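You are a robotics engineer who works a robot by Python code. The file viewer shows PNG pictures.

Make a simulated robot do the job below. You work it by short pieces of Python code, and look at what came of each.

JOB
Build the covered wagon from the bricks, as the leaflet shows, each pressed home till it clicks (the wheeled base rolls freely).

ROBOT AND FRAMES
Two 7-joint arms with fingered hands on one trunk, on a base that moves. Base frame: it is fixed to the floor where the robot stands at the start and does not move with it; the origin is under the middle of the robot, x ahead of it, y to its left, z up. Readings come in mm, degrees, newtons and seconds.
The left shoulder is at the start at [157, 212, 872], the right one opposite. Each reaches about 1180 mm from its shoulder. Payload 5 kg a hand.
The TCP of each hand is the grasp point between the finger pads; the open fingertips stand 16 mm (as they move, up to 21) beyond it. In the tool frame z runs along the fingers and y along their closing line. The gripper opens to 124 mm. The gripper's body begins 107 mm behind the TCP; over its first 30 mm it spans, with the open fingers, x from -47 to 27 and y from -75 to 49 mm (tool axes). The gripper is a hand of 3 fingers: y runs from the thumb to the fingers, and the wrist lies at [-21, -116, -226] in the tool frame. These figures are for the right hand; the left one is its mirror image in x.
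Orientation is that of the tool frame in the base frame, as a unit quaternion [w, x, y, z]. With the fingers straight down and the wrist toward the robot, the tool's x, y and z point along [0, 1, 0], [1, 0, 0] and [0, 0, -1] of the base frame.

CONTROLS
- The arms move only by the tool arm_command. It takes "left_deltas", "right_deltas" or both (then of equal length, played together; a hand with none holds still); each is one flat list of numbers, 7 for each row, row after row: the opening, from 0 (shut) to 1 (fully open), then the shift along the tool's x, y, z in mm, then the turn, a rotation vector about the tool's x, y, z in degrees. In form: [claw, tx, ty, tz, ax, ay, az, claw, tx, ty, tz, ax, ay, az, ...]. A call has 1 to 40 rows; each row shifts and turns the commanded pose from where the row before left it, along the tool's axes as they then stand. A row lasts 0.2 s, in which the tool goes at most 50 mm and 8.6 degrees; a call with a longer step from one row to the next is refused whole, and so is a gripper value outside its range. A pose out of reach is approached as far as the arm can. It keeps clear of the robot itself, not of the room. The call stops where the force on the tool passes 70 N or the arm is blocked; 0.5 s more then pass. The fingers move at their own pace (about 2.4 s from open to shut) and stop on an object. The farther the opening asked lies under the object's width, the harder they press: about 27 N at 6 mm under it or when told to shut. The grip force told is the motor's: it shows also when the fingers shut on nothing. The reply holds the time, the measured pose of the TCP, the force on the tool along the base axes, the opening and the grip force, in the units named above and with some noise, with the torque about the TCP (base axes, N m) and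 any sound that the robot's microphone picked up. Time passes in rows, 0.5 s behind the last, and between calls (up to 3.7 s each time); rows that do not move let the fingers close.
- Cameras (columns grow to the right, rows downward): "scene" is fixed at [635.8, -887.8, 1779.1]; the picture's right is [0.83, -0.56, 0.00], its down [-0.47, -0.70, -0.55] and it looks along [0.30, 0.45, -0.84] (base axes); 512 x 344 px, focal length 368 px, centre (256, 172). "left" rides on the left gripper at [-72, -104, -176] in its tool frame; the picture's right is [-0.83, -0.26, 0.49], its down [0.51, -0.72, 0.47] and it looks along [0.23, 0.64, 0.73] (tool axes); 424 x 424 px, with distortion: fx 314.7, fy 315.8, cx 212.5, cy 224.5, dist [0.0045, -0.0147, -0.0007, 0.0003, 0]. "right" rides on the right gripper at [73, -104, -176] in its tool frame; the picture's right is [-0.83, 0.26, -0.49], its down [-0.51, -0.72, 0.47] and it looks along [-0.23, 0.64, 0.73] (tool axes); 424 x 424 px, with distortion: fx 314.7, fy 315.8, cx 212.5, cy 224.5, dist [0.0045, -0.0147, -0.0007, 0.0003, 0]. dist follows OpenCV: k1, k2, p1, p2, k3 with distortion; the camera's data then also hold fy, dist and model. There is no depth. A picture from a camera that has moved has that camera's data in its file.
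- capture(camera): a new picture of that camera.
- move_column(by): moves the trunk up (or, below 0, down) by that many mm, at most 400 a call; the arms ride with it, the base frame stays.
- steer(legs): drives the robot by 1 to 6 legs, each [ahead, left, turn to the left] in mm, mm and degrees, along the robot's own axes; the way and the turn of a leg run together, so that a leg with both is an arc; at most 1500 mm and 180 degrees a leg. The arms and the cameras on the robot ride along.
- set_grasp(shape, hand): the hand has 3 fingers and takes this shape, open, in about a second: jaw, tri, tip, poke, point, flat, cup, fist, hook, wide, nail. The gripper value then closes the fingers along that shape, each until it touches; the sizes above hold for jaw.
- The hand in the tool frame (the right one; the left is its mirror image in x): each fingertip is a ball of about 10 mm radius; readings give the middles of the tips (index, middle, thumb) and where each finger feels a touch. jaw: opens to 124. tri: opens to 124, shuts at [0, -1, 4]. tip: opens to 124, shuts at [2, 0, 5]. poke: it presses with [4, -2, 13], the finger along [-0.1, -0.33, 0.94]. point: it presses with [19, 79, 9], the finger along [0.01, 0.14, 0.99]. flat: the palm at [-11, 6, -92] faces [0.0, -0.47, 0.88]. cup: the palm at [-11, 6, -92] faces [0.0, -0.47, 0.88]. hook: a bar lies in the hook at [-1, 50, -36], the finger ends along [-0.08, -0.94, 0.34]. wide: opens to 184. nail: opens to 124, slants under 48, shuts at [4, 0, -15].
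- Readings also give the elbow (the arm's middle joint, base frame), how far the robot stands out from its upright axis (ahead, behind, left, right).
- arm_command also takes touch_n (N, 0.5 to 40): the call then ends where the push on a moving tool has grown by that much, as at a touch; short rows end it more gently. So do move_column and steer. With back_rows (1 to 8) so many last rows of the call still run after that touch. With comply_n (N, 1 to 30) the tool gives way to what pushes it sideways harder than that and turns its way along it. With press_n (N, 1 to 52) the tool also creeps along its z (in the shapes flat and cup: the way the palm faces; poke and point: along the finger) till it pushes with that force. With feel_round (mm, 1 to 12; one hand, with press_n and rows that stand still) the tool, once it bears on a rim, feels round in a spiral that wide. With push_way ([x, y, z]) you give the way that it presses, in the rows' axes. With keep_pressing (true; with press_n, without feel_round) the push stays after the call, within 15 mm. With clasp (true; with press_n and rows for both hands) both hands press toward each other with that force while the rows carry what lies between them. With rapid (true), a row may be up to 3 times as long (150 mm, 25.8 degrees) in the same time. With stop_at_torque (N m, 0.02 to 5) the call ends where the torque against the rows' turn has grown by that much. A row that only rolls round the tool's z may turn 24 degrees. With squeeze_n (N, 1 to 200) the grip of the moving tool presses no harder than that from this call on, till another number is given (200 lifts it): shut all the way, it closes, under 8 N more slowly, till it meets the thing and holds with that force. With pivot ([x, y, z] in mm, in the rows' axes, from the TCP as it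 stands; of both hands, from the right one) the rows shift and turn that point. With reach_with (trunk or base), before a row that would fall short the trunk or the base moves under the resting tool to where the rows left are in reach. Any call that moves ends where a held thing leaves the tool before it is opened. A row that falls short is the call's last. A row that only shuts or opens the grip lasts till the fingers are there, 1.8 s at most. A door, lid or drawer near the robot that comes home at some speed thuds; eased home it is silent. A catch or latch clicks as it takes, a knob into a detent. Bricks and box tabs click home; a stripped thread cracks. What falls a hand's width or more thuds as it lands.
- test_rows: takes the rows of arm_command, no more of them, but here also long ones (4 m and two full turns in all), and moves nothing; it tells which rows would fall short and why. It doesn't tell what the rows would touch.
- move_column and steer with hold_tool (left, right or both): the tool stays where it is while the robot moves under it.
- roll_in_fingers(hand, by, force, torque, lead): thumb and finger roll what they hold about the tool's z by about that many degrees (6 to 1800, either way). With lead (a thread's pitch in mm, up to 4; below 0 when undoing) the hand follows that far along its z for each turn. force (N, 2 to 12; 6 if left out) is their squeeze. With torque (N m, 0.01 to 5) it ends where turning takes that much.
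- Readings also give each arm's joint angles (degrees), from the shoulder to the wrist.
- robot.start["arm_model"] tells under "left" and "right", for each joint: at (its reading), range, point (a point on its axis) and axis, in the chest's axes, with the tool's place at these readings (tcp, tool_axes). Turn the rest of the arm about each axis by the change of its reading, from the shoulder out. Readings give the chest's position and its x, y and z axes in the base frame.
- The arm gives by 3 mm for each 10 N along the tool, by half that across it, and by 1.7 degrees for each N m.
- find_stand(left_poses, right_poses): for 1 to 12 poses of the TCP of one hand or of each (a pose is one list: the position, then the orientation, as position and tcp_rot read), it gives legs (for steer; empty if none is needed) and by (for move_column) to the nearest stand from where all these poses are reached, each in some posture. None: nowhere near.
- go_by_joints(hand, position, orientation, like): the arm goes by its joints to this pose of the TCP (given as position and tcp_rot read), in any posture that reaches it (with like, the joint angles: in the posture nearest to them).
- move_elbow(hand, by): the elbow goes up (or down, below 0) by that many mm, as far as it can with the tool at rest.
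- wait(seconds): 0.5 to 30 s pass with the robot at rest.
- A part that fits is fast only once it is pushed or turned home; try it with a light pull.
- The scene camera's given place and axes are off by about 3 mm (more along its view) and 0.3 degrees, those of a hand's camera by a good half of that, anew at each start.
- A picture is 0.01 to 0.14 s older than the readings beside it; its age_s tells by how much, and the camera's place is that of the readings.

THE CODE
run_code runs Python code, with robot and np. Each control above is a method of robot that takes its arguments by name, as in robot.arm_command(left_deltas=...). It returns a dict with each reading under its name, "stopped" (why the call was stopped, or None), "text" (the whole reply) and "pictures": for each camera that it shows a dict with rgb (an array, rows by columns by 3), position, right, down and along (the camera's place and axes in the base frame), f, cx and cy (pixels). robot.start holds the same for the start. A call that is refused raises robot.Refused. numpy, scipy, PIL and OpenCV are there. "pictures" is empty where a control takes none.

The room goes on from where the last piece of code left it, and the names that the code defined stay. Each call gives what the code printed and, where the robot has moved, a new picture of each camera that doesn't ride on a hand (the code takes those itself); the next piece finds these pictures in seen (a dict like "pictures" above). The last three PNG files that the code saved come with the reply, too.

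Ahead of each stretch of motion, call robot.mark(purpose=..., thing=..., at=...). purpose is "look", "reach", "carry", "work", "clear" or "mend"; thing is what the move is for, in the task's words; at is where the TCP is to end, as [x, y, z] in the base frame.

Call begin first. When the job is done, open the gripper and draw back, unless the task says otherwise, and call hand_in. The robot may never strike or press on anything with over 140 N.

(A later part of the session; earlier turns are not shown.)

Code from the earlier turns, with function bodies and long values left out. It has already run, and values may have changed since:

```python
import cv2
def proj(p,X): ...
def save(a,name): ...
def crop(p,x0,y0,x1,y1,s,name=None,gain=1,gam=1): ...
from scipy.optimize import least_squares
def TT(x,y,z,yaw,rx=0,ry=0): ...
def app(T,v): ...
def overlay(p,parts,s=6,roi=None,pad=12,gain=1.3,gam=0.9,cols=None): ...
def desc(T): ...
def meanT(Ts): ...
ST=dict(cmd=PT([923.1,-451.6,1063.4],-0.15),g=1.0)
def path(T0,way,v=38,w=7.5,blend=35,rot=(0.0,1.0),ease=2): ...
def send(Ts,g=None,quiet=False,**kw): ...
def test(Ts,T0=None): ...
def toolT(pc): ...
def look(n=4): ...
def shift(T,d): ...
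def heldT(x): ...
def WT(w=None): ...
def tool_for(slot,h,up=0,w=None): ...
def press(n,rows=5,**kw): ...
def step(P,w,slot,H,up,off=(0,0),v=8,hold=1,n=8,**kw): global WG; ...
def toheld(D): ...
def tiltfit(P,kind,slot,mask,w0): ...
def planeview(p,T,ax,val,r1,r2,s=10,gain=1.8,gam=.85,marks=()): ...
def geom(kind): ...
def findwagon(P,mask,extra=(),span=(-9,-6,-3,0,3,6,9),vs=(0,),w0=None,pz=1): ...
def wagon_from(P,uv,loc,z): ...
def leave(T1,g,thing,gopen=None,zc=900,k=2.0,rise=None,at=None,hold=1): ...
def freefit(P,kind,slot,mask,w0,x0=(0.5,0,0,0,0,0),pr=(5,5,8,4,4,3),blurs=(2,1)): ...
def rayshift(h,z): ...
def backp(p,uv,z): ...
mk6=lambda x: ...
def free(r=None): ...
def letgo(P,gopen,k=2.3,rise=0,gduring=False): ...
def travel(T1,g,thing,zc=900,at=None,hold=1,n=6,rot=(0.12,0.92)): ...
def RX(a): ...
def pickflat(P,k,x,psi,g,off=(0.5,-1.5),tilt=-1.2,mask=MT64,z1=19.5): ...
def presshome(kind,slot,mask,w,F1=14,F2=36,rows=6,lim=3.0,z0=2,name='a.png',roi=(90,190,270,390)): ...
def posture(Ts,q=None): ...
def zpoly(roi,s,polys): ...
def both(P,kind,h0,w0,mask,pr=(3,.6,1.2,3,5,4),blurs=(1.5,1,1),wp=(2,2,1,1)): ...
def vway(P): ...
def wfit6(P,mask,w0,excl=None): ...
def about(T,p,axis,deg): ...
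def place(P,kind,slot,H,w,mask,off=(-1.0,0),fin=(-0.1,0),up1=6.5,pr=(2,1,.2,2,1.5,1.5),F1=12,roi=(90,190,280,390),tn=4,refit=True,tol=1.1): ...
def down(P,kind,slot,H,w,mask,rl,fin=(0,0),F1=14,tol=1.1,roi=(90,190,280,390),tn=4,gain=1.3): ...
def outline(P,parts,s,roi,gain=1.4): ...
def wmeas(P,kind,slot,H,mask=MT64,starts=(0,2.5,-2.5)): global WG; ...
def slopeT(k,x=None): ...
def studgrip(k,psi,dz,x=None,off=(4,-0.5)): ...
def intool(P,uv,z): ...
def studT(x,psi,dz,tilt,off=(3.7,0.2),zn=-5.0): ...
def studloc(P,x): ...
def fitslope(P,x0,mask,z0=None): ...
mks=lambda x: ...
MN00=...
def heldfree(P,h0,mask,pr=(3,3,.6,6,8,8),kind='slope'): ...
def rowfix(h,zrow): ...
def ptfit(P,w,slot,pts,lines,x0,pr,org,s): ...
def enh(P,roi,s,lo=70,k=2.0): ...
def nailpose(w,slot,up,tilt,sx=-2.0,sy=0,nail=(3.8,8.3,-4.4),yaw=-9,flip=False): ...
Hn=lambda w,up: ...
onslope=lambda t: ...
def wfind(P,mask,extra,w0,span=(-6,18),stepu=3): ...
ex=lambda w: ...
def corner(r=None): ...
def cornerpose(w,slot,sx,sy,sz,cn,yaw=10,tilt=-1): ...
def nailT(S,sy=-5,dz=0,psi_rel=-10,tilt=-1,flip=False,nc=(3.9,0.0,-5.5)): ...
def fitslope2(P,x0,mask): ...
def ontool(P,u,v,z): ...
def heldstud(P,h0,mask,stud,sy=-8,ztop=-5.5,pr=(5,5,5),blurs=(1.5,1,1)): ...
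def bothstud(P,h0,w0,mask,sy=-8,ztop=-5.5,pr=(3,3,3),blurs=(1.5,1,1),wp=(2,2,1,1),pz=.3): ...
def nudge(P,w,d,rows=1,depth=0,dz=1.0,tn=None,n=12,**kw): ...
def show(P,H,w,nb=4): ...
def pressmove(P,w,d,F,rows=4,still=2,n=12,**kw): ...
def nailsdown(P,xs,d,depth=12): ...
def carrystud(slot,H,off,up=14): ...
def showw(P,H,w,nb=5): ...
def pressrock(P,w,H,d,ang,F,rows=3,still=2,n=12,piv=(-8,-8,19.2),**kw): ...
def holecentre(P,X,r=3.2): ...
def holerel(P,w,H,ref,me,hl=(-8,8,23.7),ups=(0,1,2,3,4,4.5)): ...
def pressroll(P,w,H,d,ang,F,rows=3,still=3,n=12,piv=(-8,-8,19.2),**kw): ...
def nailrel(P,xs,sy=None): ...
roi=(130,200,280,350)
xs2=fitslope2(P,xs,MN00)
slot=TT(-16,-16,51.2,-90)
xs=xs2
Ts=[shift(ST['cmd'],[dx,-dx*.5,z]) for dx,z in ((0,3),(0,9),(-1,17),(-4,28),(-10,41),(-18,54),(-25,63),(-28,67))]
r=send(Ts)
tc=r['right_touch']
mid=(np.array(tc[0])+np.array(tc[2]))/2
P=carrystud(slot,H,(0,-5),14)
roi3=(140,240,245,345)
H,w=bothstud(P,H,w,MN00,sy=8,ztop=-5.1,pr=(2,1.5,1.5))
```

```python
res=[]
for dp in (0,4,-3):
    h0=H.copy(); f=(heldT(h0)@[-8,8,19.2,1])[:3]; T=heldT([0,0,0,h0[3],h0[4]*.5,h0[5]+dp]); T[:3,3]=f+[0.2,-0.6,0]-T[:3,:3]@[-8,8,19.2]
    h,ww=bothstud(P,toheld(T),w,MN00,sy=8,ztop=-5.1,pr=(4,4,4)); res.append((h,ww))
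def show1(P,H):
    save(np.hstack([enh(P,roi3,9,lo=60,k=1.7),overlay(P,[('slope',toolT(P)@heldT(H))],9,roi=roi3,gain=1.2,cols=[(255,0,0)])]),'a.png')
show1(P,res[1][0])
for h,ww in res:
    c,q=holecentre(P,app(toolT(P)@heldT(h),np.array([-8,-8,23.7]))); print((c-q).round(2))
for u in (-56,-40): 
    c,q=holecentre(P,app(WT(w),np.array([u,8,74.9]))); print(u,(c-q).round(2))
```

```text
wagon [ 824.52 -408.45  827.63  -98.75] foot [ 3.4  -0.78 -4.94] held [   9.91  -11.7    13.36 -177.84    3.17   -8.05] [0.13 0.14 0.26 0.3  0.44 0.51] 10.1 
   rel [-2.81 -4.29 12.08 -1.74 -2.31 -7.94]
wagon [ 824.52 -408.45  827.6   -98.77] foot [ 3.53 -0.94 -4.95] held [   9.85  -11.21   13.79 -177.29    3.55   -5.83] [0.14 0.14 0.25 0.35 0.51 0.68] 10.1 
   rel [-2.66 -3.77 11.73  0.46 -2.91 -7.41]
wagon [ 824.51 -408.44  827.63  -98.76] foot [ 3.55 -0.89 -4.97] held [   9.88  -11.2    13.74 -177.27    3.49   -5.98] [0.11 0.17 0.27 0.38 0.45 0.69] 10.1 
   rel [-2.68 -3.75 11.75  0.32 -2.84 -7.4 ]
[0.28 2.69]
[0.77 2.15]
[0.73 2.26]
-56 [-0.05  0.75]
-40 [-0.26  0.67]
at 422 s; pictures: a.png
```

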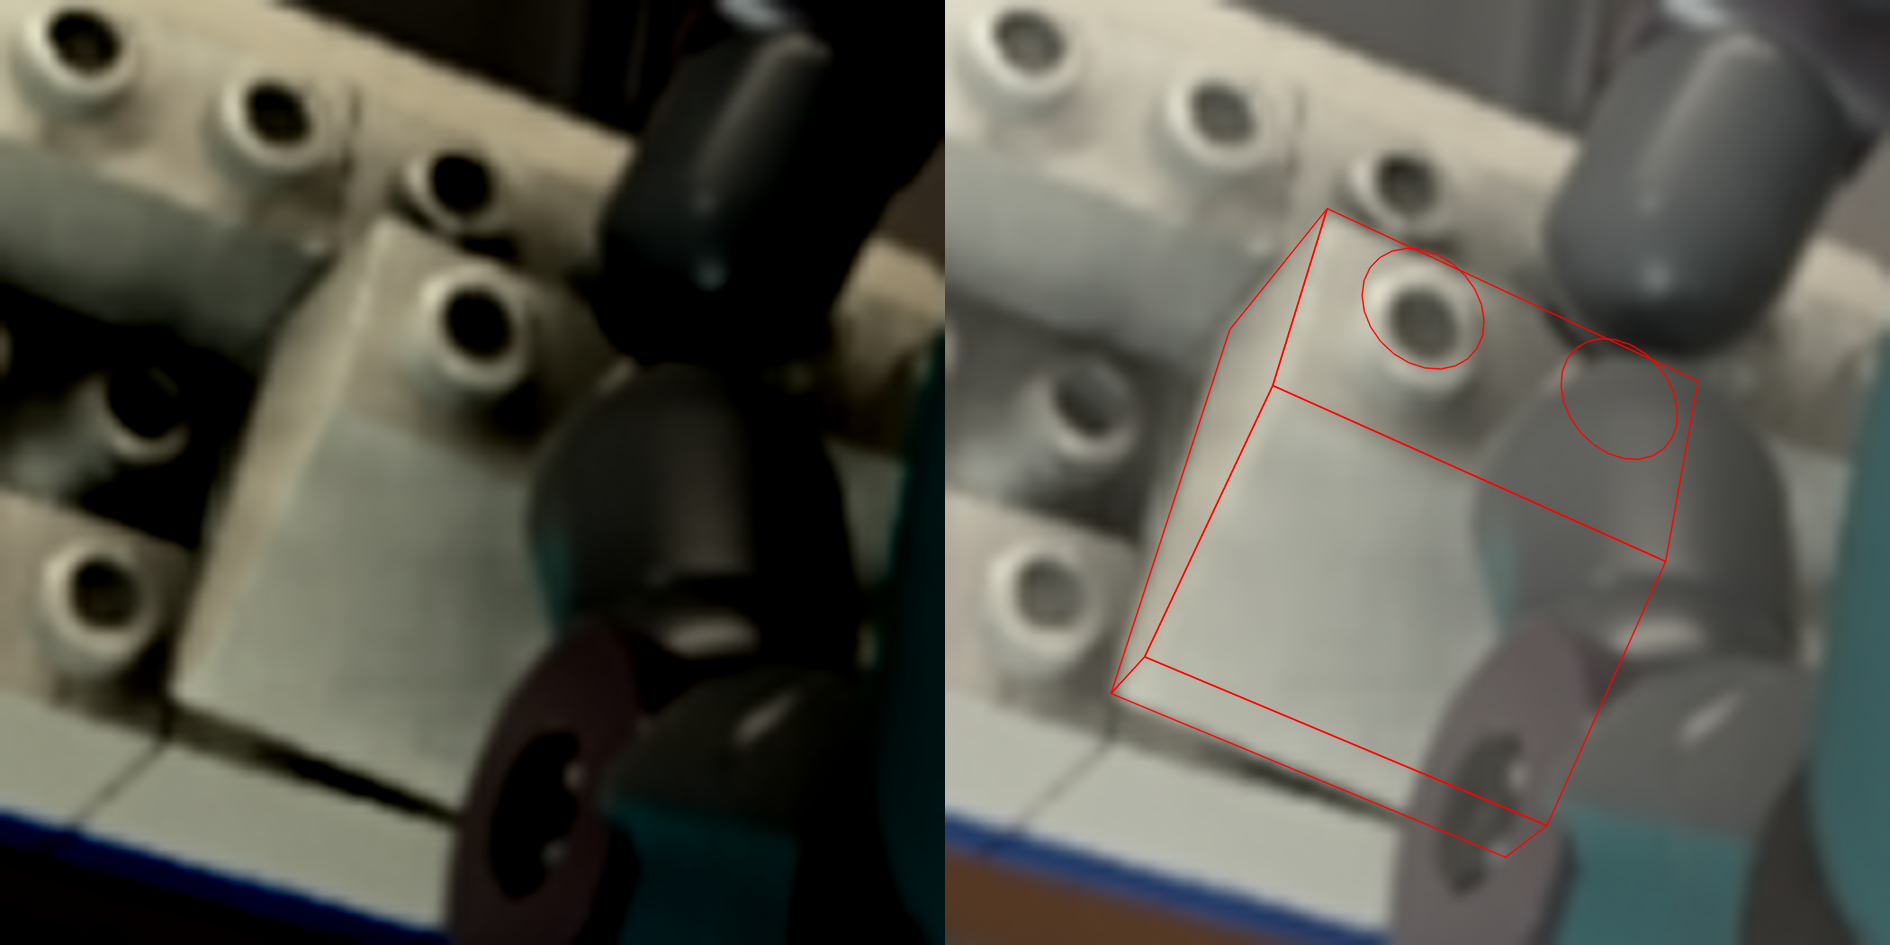

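```python
P=look(24)
roi4=(150,255,215,340)
a=enh(P,roi4,14,lo=80,k=2.2)
g=cv2.cvtColor(crop(P,*roi4,14).astype(np.uint8),cv2.COLOR_RGB2GRAY).astype(np.float32)
rgbc=crop(P,*roi4,14).astype(np.float32); chroma=(rgbc[...,0]-rgbc[...,2])/(rgbc.sum(2)+30)
b=np.clip((chroma-0.01)*255/0.07,0,255)
save(np.hstack([a,np.dstack([b]*3)]),'a.png')
```

```text
at 422 s; pictures: a.png
```

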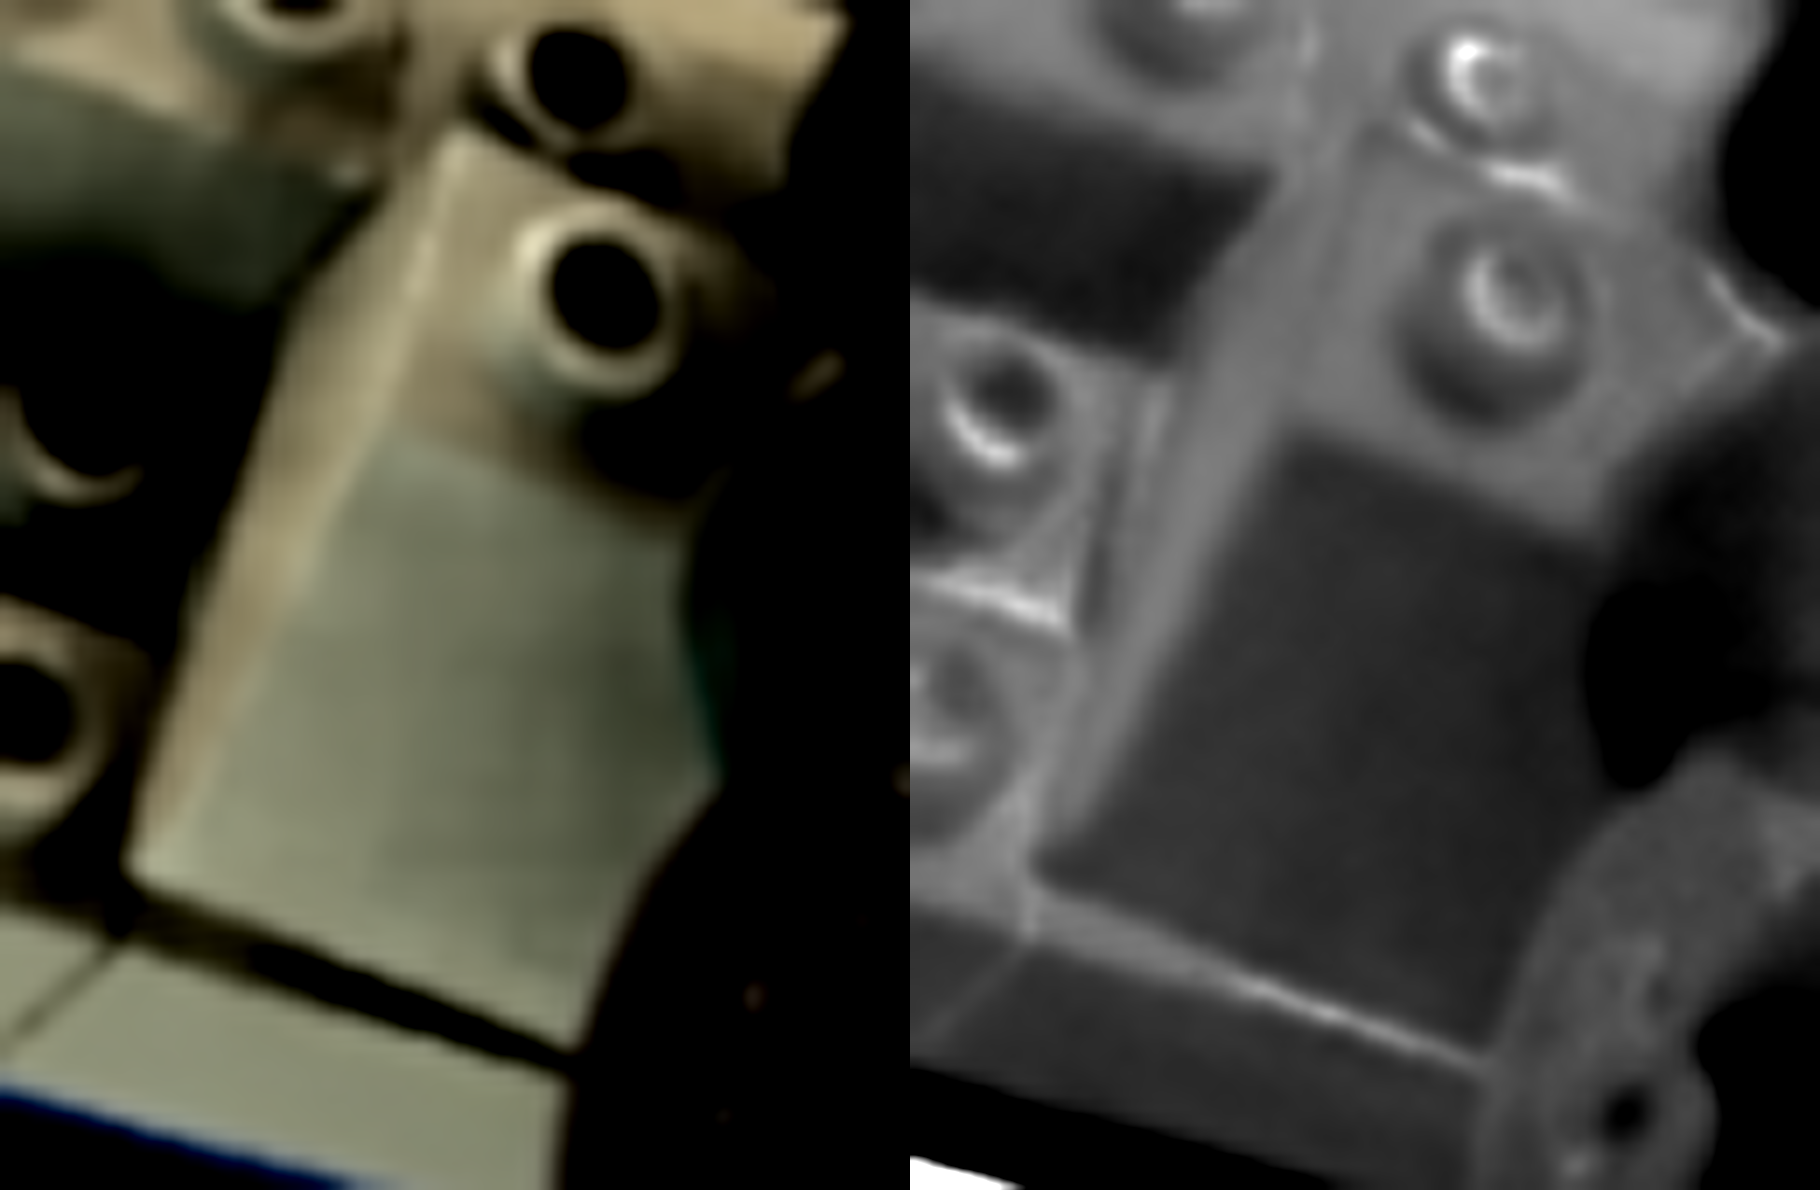

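```python
def heldpts(P,h0,pts,lines,org,s,hole=None,sy=8,foot=(2.8,-1.0,-5.2),pr=(1.5,1,.4,6,4,4)):
    Tt=toolT(P)
    def mkh(x):
        T=heldT([0,0,0,x[3],x[4],x[5]]); T[:3,3]=np.array(x[:3])-T[:3,:3]@[-8,sy,19.2]; return T
    px=lambda q: np.array(org)+(np.array(q,float)+.5)/s-.5
    x0=np.r_[foot,h0[3:]]
    def res(x):
        T=Tt@mkh(x); r=[]
        for X,q in pts: r+=list((proj(P,app(T,np.array([X],float)))[0]-px(q))/.5)
        if hole is not None: r+=list((proj(P,app(T,np.array([[-8,-sy,23.7]],float)))[0]-hole)/.3)
        for A,B,q in lines:
            a,b=proj(P,app(T,np.array([A,B],float))); n=np.array([-(b-a)[1],(b-a)[0]]); r.append(n@(px(q)-a)/np.linalg.norm(n)/.4)
        return np.r_[r,(x-x0)/np.array(pr)]
    o=least_squares(res,x0); h=toheld(mkh(o.x)); sd=np.sqrt(np.diag(np.linalg.inv(o.jac.T@o.jac)))
    print('foot',o.x[:3].round(2),'held',h.round(2),'sd',sd.round(2),'res',np.round(o.fun[:-6],1)); return h
e=15.87
w=res[1][1]
c,q=holecentre(P,app(toolT(P)@heldT(res[1][0]),np.array([-8,-8,23.7])))
pts=[((0,-e,19.2),(378,425)),((e,-e,0),(122,880)),((-e,-e,19.2),(452,120)),((e,-e,6.7),(170,832)),((-e,-e,0),(290,310))]
lines=[((0,-e,19.2),(0,e,19.2),(690,548)),((e,-e,0),(e,e,0),(570,1050))]
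H=heldpts(P,[0,0,0,-174,0,-6],pts,lines,roi4[:2],14,hole=c-[-0.1,0.5])
w,rl=wmeas(P,'slope',slot,H,MN00)
show1(P,H)
```

```text
foot [ 3.16 -1.26 -4.95] held [   9.85  -11.12   13.89 -174.99    1.42   -3.69] sd [0.17 0.24 0.38 0.56 0.8  0.73] res [-0.1 -1.5  0.2  1.1  0.5  0.4  1.2  0.9  0.6 -2.2 -0.8 -0.6  0.1 -1.7]
wagon [ 824.32 -408.4   827.82  -98.84] [10.3, 10.1, 10.3] rel [-2.59 -3.5  11.42  2.76 -1.11 -4.93]
at 422 s; pictures: a.png
```

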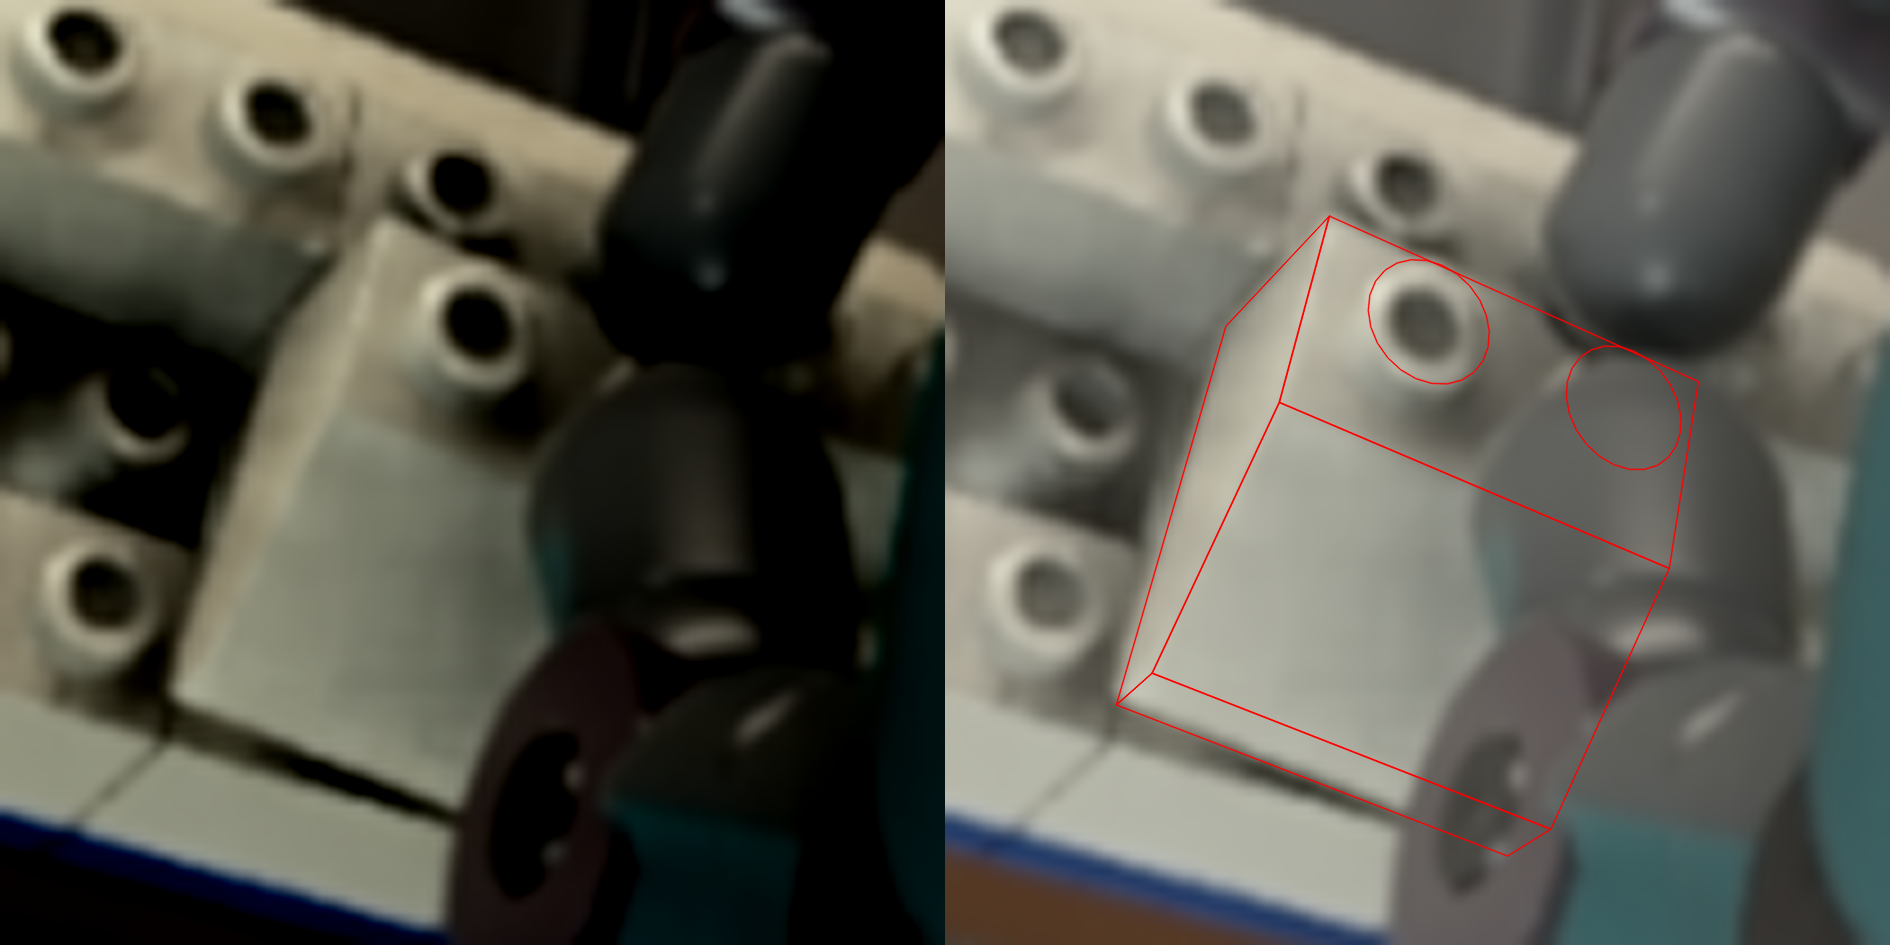

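```python
def chrom(P,kl=0.3):
    a=P['rgb'].astype(np.float32); s=a.sum(2)+30
    c=(a[...,0]-a[...,2])/s*2600; L=np.log(s)*130*kl
    Q=dict(P); Q['rgb']=np.dstack([c,L,L*0+100]).astype(np.float32); return Q
for kl in (0.3,0.7):
    for h0 in (H,res[0][0]):
        h,ww=bothstud(chrom(P,kl),h0,w,MN00,sy=8,ztop=-5.1,pr=(4,4,4))
```

```text
wagon [ 824.58 -408.24  827.44  -98.62] foot [ 3.16 -1.48 -5.02] held [   9.86  -10.41   14.26 -175.76    1.92   -1.21] [0.18 0.22 0.28 0.46 0.71 0.7 ] 15.8 
   rel [-2.36 -2.93 11.51  5.21 -1.68 -5.96]
wagon [ 824.48 -408.19  827.67  -98.63] foot [ 3.09 -1.49 -5.1 ] held [   9.66  -10.6    14.15 -175.89    2.36   -1.8 ] [0.18 0.25 0.29 0.71 0.77 0.9 ] 15.7 
   rel [-2.15 -3.05 11.36  4.59 -2.08 -6.1 ]
wagon [ 824.4  -408.19  827.92  -98.6 ] foot [ 3.24 -1.34 -4.94] held [   9.93  -10.4    14.29 -175.5     1.86   -1.5 ] [0.15 0.21 0.29 0.51 0.62 0.72] 17.4 
   rel [-2.41 -2.71 11.01  4.92 -1.62 -5.72]
wagon [ 824.7  -408.29  827.23  -98.58] foot [ 3.27 -1.37 -4.95] held [   9.95  -10.62   14.19 -175.47    1.81   -2.06] [0.15 0.2  0.28 0.54 0.65 0.87] 16.6 
   rel [-2.53 -3.23 11.77  4.37 -1.55 -5.7 ]
at 422 s; pictures: none, as the robot has not moved
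```

```python
print(H.round(2),w.round(2),ST['g'],ST['r']['clock'])
H=np.array([9.85,-10.95,14.0,-175.2,1.5,-3.2])
robot.mark(purpose="work",thing="white slope",at=tool_for(slot,H,0,w)[:3,3].round().tolist())
T1=tool_for(TT(-0.7,-1.8,0,0)@slot,H,8.0,w); print(desc(T1),test(path(toolT(P),[T1],v=2.5,w=2,ease=1),toolT(P))[:120])
P=step(P,w,slot,H,8.0,off=(-0.7,-1.8),v=2.5,n=20)
w,rl=wmeas(P,'slope',slot,H,MN00)
h1,_=bothstud(chrom(P,.7),H,w,MN00,sy=8,ztop=-5.1,pr=(3,2,2))
h2,_=bothstud(P,H,w,MN00,sy=8,ztop=-5.1,pr=(3,2,2))
def zoomc(P,roi4=(150,255,215,340),s=14,name='b.png'):
    a=enh(P,roi4,s,lo=80,k=2.2); rgbc=crop(P,*roi4,s).astype(np.float32); ch=(rgbc[...,0]-rgbc[...,2])/(rgbc.sum(2)+30)
    b=np.clip((ch-0.01)*255/0.07,0,255); save(np.hstack([a,np.dstack([b]*3)]),name)
show1(P,(h1+h2)/2); zoomc(P)
```

```text
[   9.85  -11.12   13.89 -174.99    1.42   -3.69] [ 824.32 -408.4   827.82  -98.84] 0 421.9
[ 816.78 -401.56  901.28  -13.69   -3.06    1.76] every row is in reach
right fingertips at the last pose, as now bent (base frame): [[826.0, -399.0, 916.0], [806.0, -416
423.0 | [815.5, -402.3, 899.7] | [0.1, -0.1, 0.5] | [-0.03, 0.03, -0.01] | 0.7 | 4.9 | [[5.4, 10.1, -13.5], [-12.9, -2.9, -68.5], [2.9, -13.3, -16.1]] | [-5.3, 45.5, 26.5, 140.8, 34.9, -77.7, 35.0] stopped: None {'right_touch': [[3.9, 4.2, -5.5], None, [2.5, -5.9, -6.3]], "right joints allow a turn about the tool's z of": [50.0, -240.0]}
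wagon [ 822.46 -409.26  826.55  -98.68] [10.1, 10.2, 10.1] rel [ 0.02 -1.06  8.01 -0.24  0.15 -0.31]
wagon [ 822.54 -409.39  825.99  -98.72] foot [ 3.15 -1.43 -5.01] held [   9.69  -10.71   14.17 -176.31    2.57   -2.46] [0.15 0.23 0.28 0.57 0.66 0.61] 15.0 
   rel [ 0.09 -0.93  8.41  0.46 -0.86 -1.42]
wagon [ 822.41 -409.23  826.61  -98.72] foot [ 3.42 -1.35 -5.2 ] held [   9.51  -10.56   14.16 -176.37    3.94   -2.38] [0.11 0.15 0.25 0.38 0.39 0.46] 9.8 
   rel [ 0.43 -0.66  7.81  0.52 -2.23 -1.51]
at 423 s; pictures: scene, a.png, b.png
```

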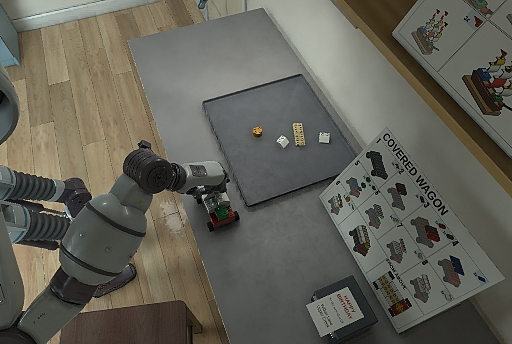

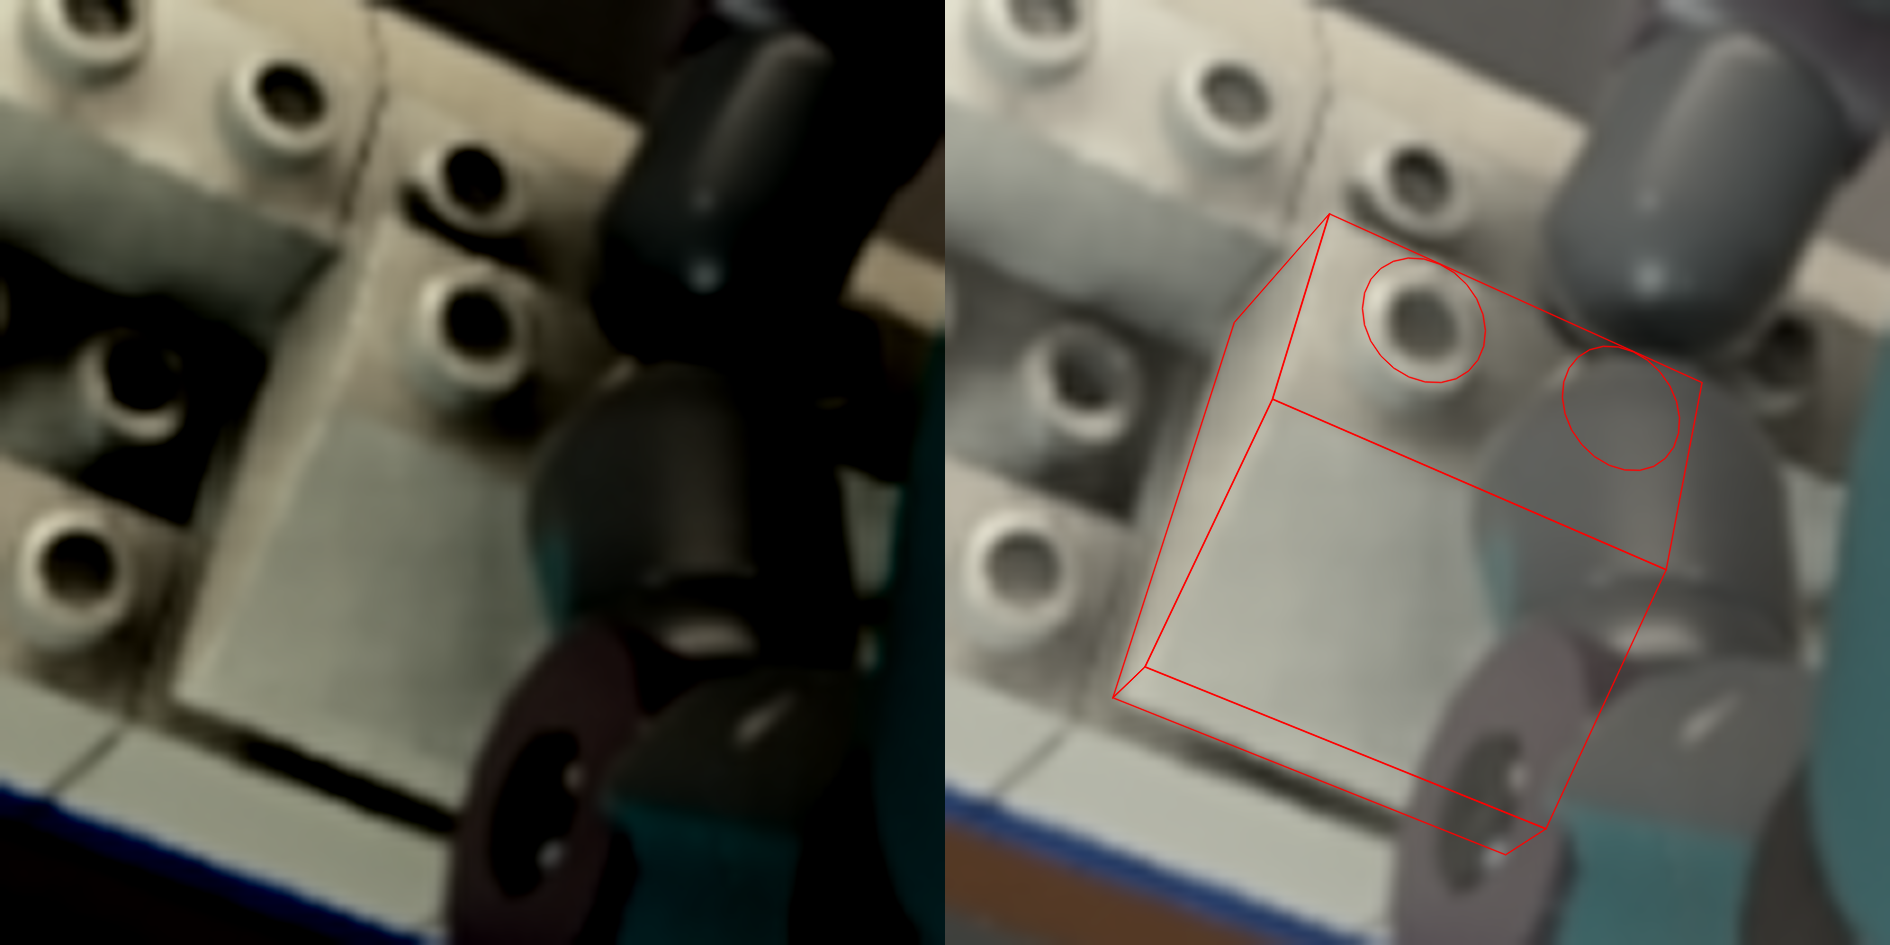

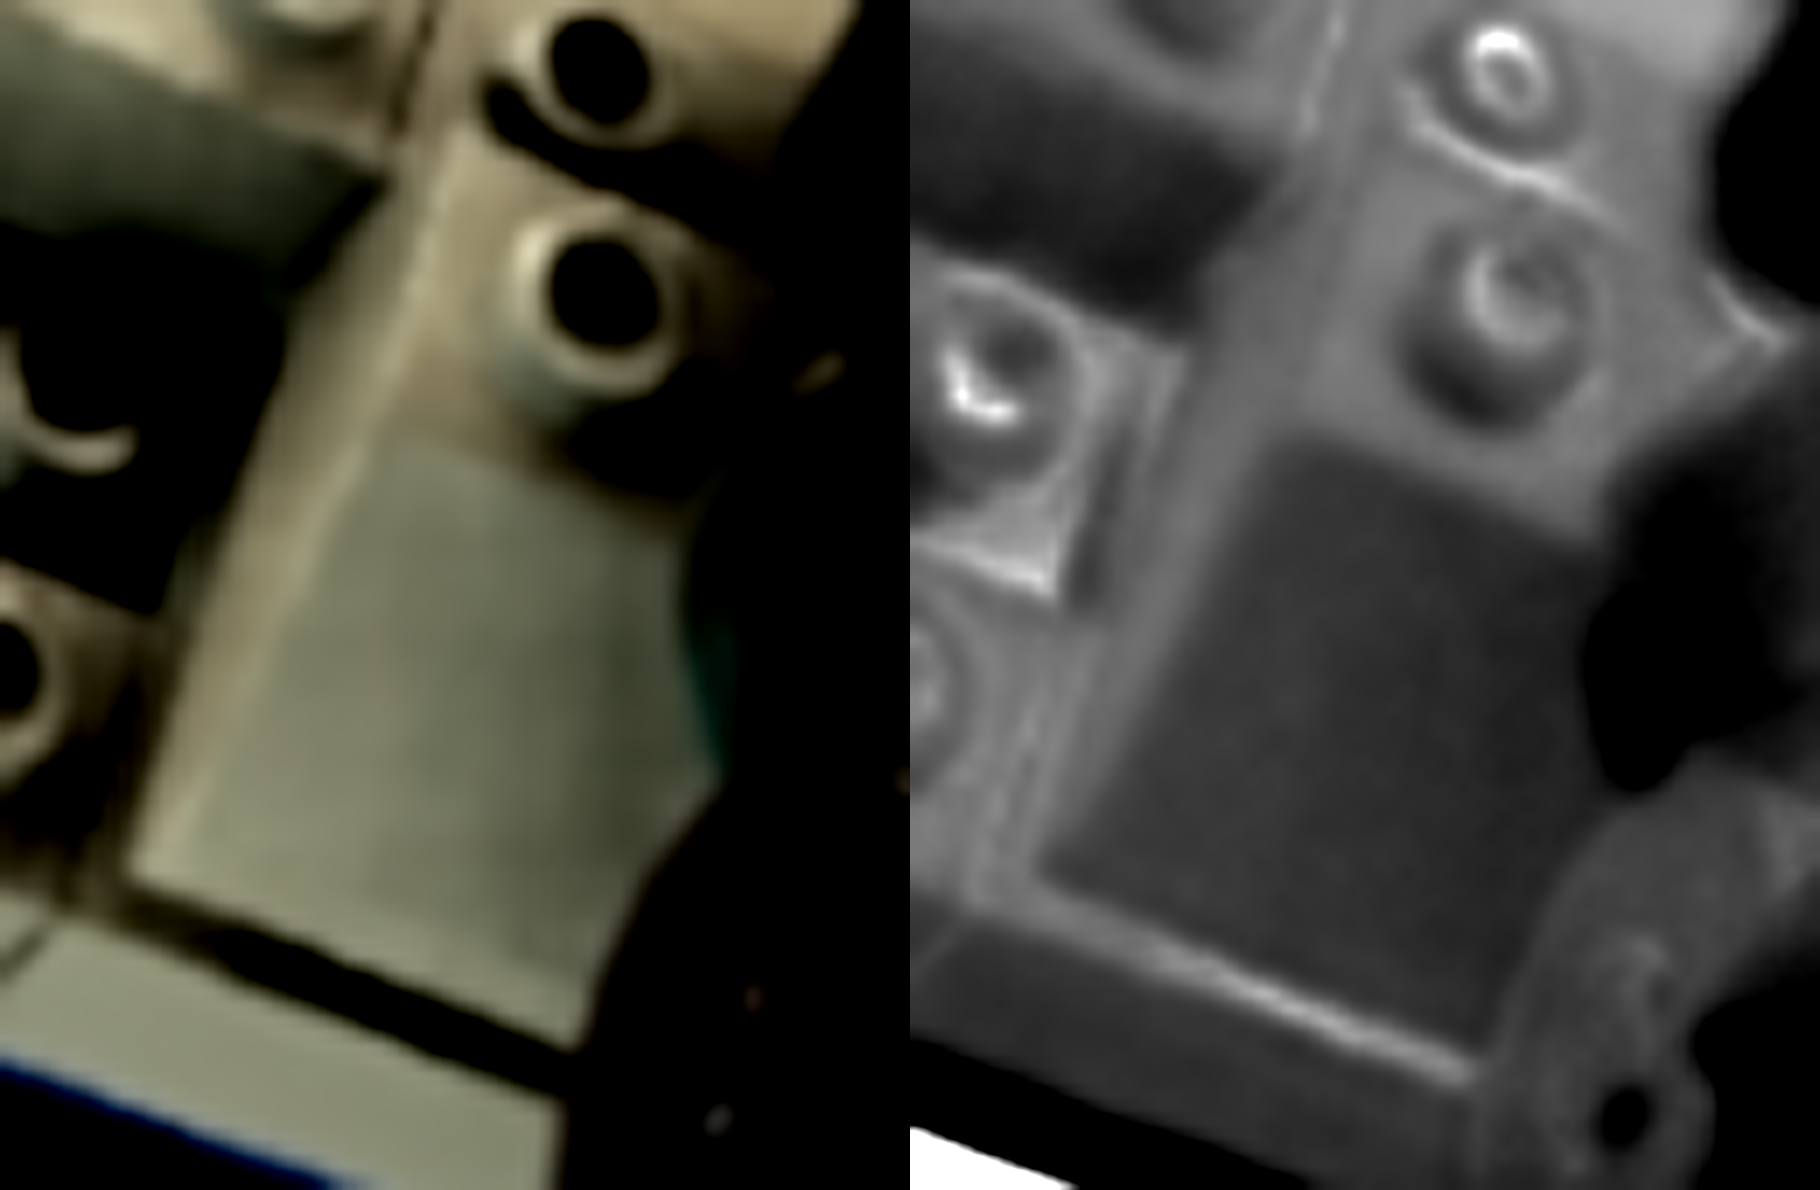

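```python
Hn=H.copy()
P=nudge(P,w,(0,0.85,-1.0),rows=2,depth=6,dz=1.0,tn=2.5,n=20)
def meas2(P,H,w):
    w,rl=wmeas(P,'slope',slot,H,MN00)
    h1,_=bothstud(chrom(P,.7),H,w,MN00,sy=8,ztop=-5.1,pr=(3,2,3))
    return w,h1
w,h1=meas2(P,H,w)
show1(P,H); zoomc(P)
```

```text
425.4 | [817.8, -401.4, 895.9] | [0.3, 0.1, 0.5] | [0.02, 0.01, -0.03] | 0.8 | 6.7 | [[5.4, 10.1, -13.5], [-13.1, -2.9, -70.8], [2.9, -13.3, -16.1]] | [-5.2, 45.2, 25.7, 140.6, 34.2, -77.2, 35.0] stopped: stopped in row 8 (right hand): the force on the tool changed by as much as was asked; the commanded pose now lies on the row's line, as far along as the tool got {'right_touch': [[3.3, 3.9, -5.3], None, [2.0, -5.9, -5.9]], "right joints allow a turn about the tool's z of": [50.0, -240.0], 'stopped in row 8 (right hand)': "the force on the tool changed by as much as was asked; the commanded pose now lies on the row's line, as far along as the tool got"}
wagon [ 823.58 -408.12  826.45  -98.68] [10.7, 10.7, 10.7] rel [ 0.13 -0.34  3.39 -0.07  0.17 -0.34]
wagon [ 823.51 -407.9   826.8   -98.48] foot [ 3.01 -1.19 -5.07] held [   9.52  -10.89   13.91 -175.59    2.27   -3.47] [0.17 0.23 0.28 0.73 0.81 0.94] 15.7 
   rel [ 0.63 -0.16  3.13 -0.36 -0.58 -0.94]
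at 425 s; pictures: scene, a.png, b.png
```

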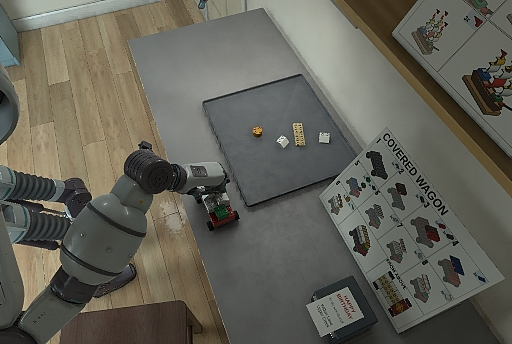

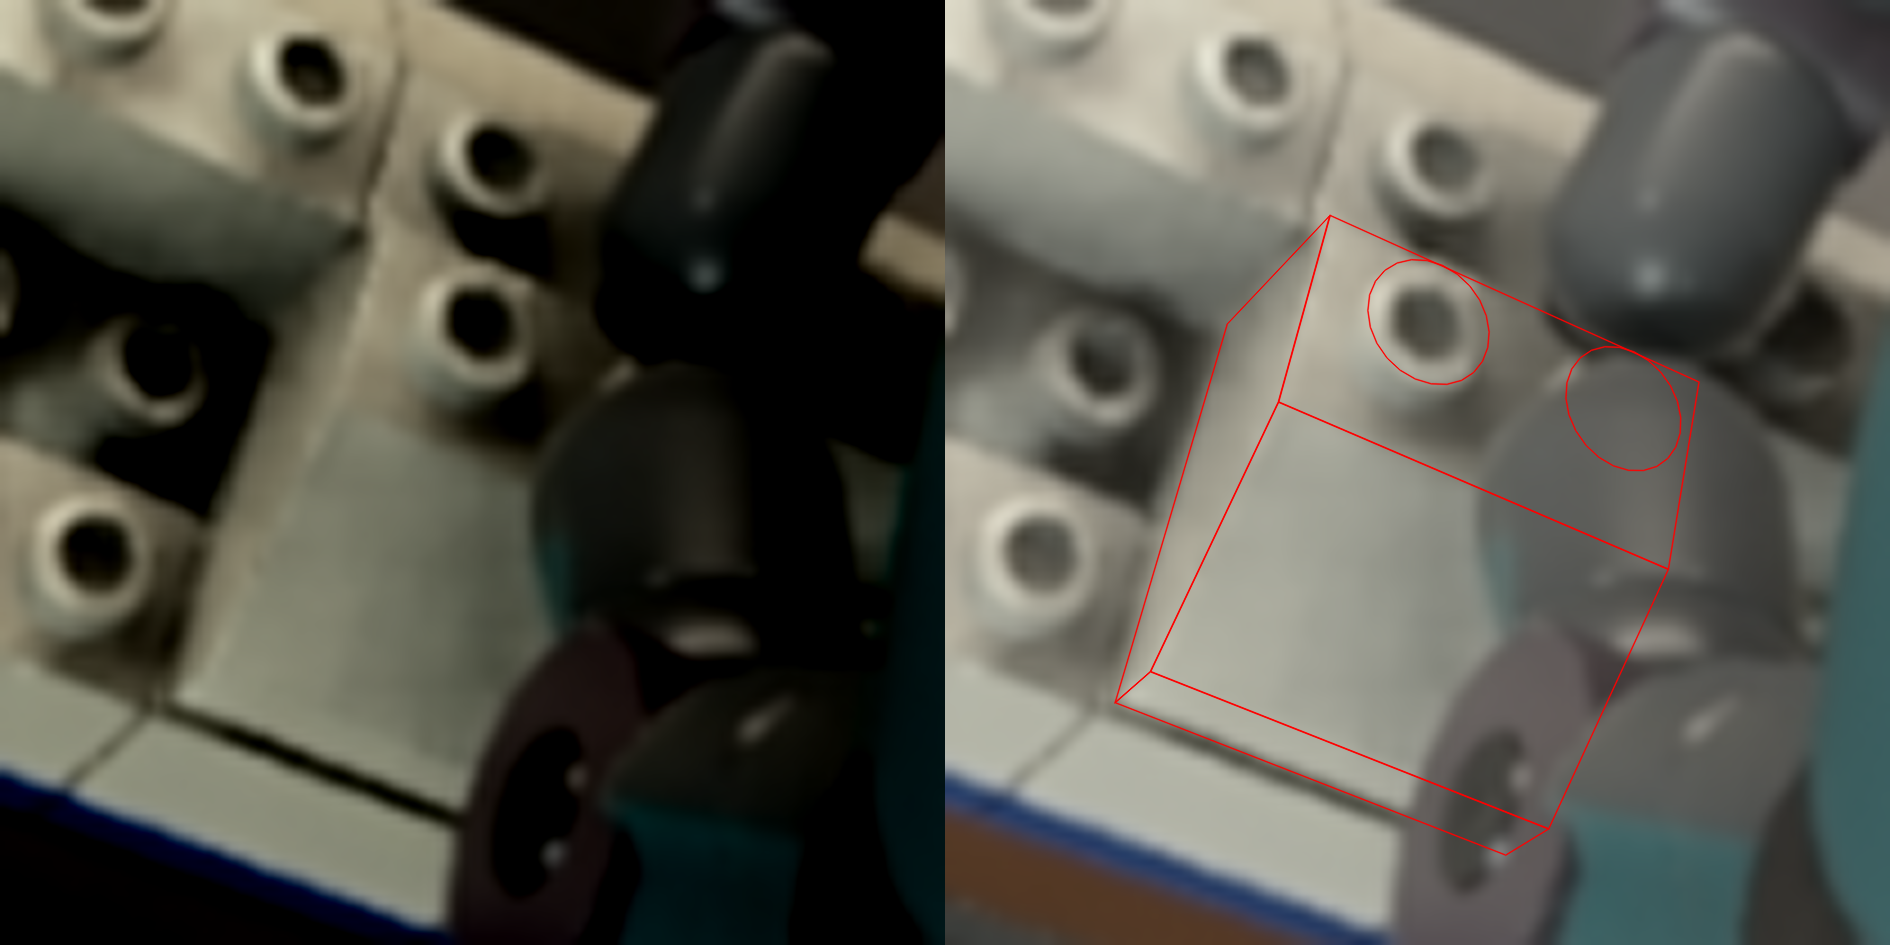

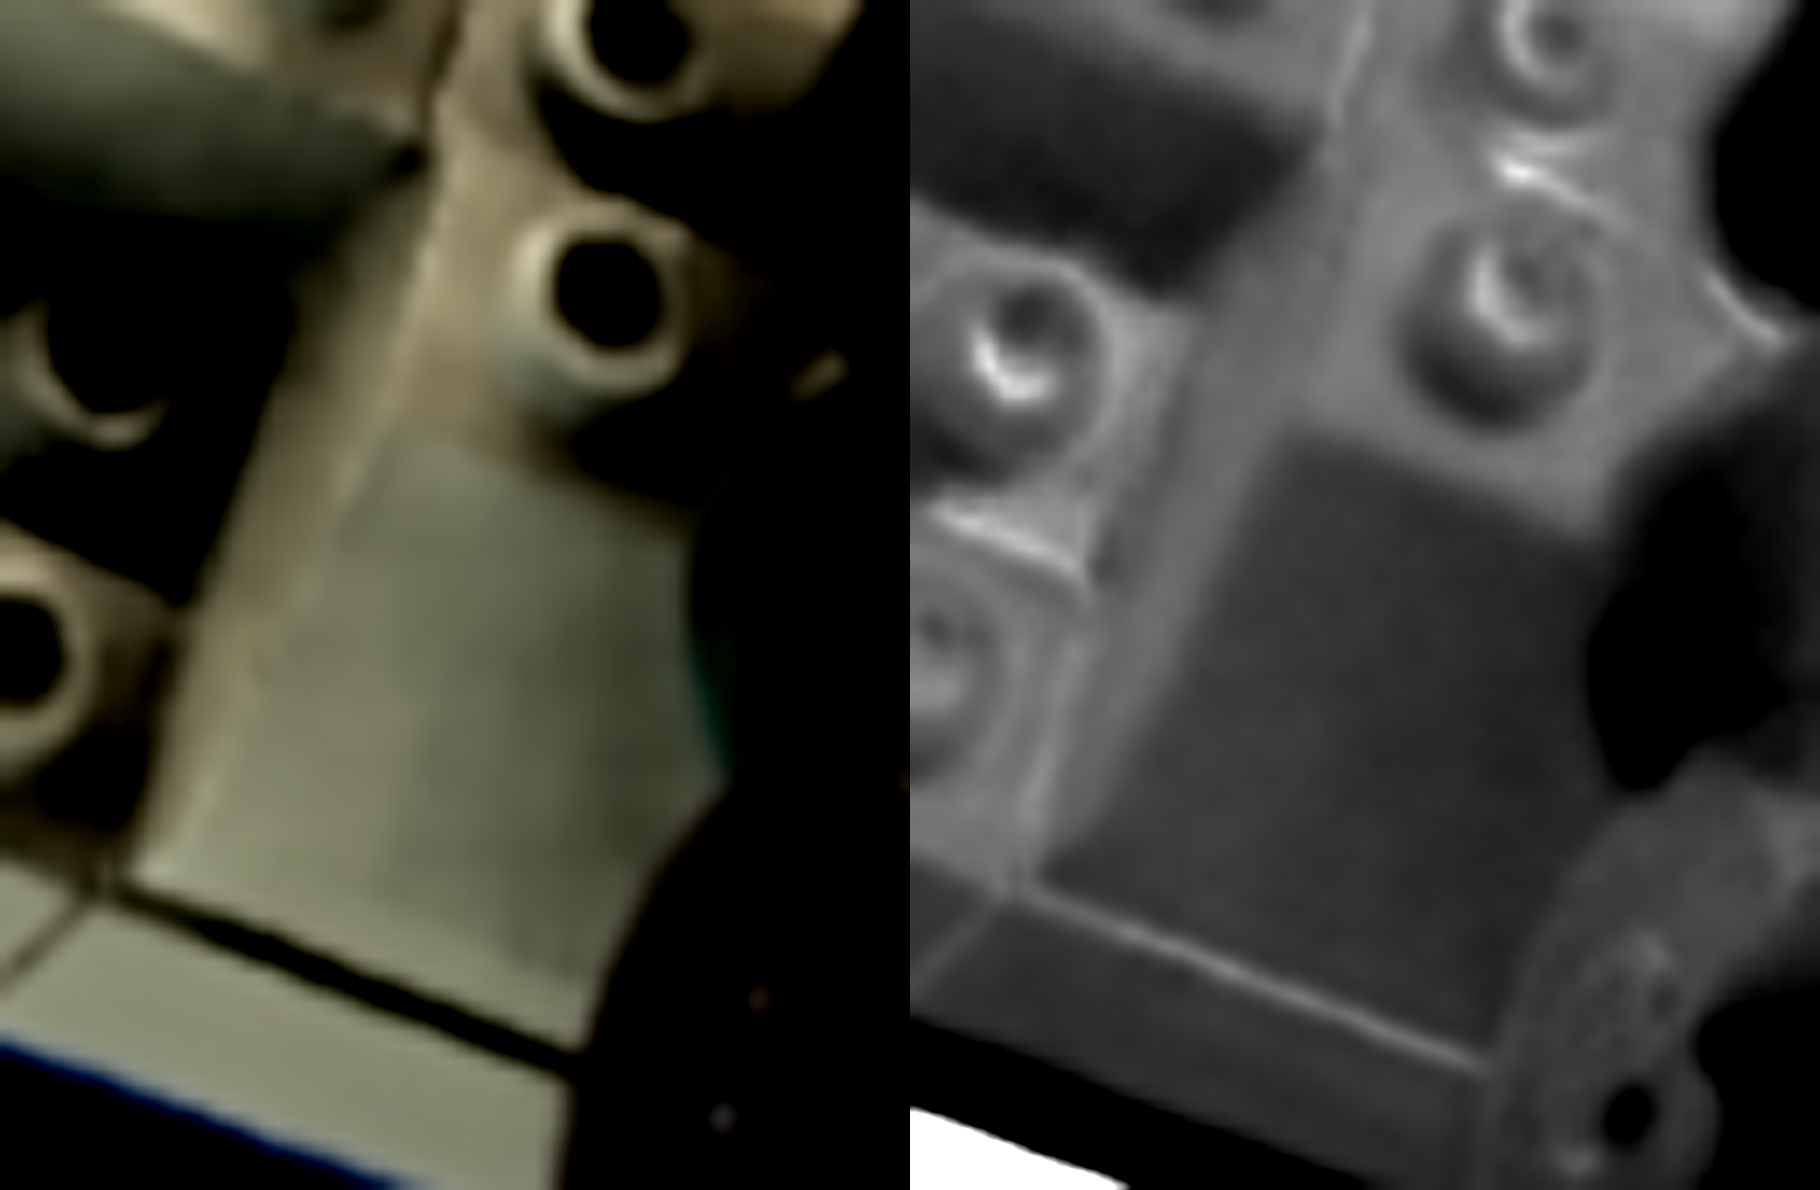

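```python
def pressrr(P,w,H,d,au,av,F,rows=3,still=2,n=16,piv=(-5,6,19.2),**kw):
    ST['cmd']=toolT(P); R=WT(w)[:3,:3]; dw=R@np.array(d,float); p=app(toolT(P)@heldT(H),np.array(piv,float))
    rv=R@np.array([au,av,0.]); a=np.linalg.norm(rv); ax=rv/max(a,1e-9)
    Ts=[shift(about(ST['cmd'],p,ax,a*(i+1)/rows),dw*(i+1)/rows) for i in range(rows)]
    t=test(Ts+[shift(Ts[-1],[0,0,-9])]); assert t.startswith('every row'),t
    r=send(Ts+[Ts[-1]]*still,press_n=F,**kw); P=look(n); ST['cmd']=toolT(P); print(desc(toolT(P))); return P
P=pressrr(P,w,H,(0,-0.2,0),7,-4.5,11,rows=4)
x,mkp=freefit(chrom(P,.7),'slope',slot,MN00,w,x0=(2,0,0,0,0,0),pr=(4,4,4,.5,.5,.7),blurs=(1.5,1))
w=x[:4]; H=toheld(np.linalg.inv(toolT(P))@mkp(x)[-1][1])
show1(P,H); zoomc(P)
```

```text
426.9 | [816.4, -402.8, 893.8] | [0.1, 0.6, 10.6] | [0.1, 0.03, 0.0] | 1.6 | 11.0 | [[6.2, 10.4, -13.7], [-13.1, -2.9, -70.8], [3.1, -12.0, -16.5]] | [-8.1, 41.6, 24.5, 142.9, 24.1, -71.5, 33.4] stopped: None {'left_mean force': [0.11, 0.02, -0.2], 'right_mean force': [-0.39, -0.37, 10.8], 'right_touch': [[5.2, 6.0, -5.0], None, [5.2, -6.1, -6.0]], "right joints allow a turn about the tool's z of": [10.0, -300.0]}
[ 818.28 -401.5   894.35  -13.    -10.49   -1.84]
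wagon [ 825.04 -406.61  825.49  -98.53] up,roll,pitch,du,dv,yaw [ 3.32 -0.52 -0.05  0.35 -0.28 -0.37] [0.48 1.09 0.87 0.27 0.26 0.55] 19.7
at 427 s; pictures: scene, a.png, b.png
```

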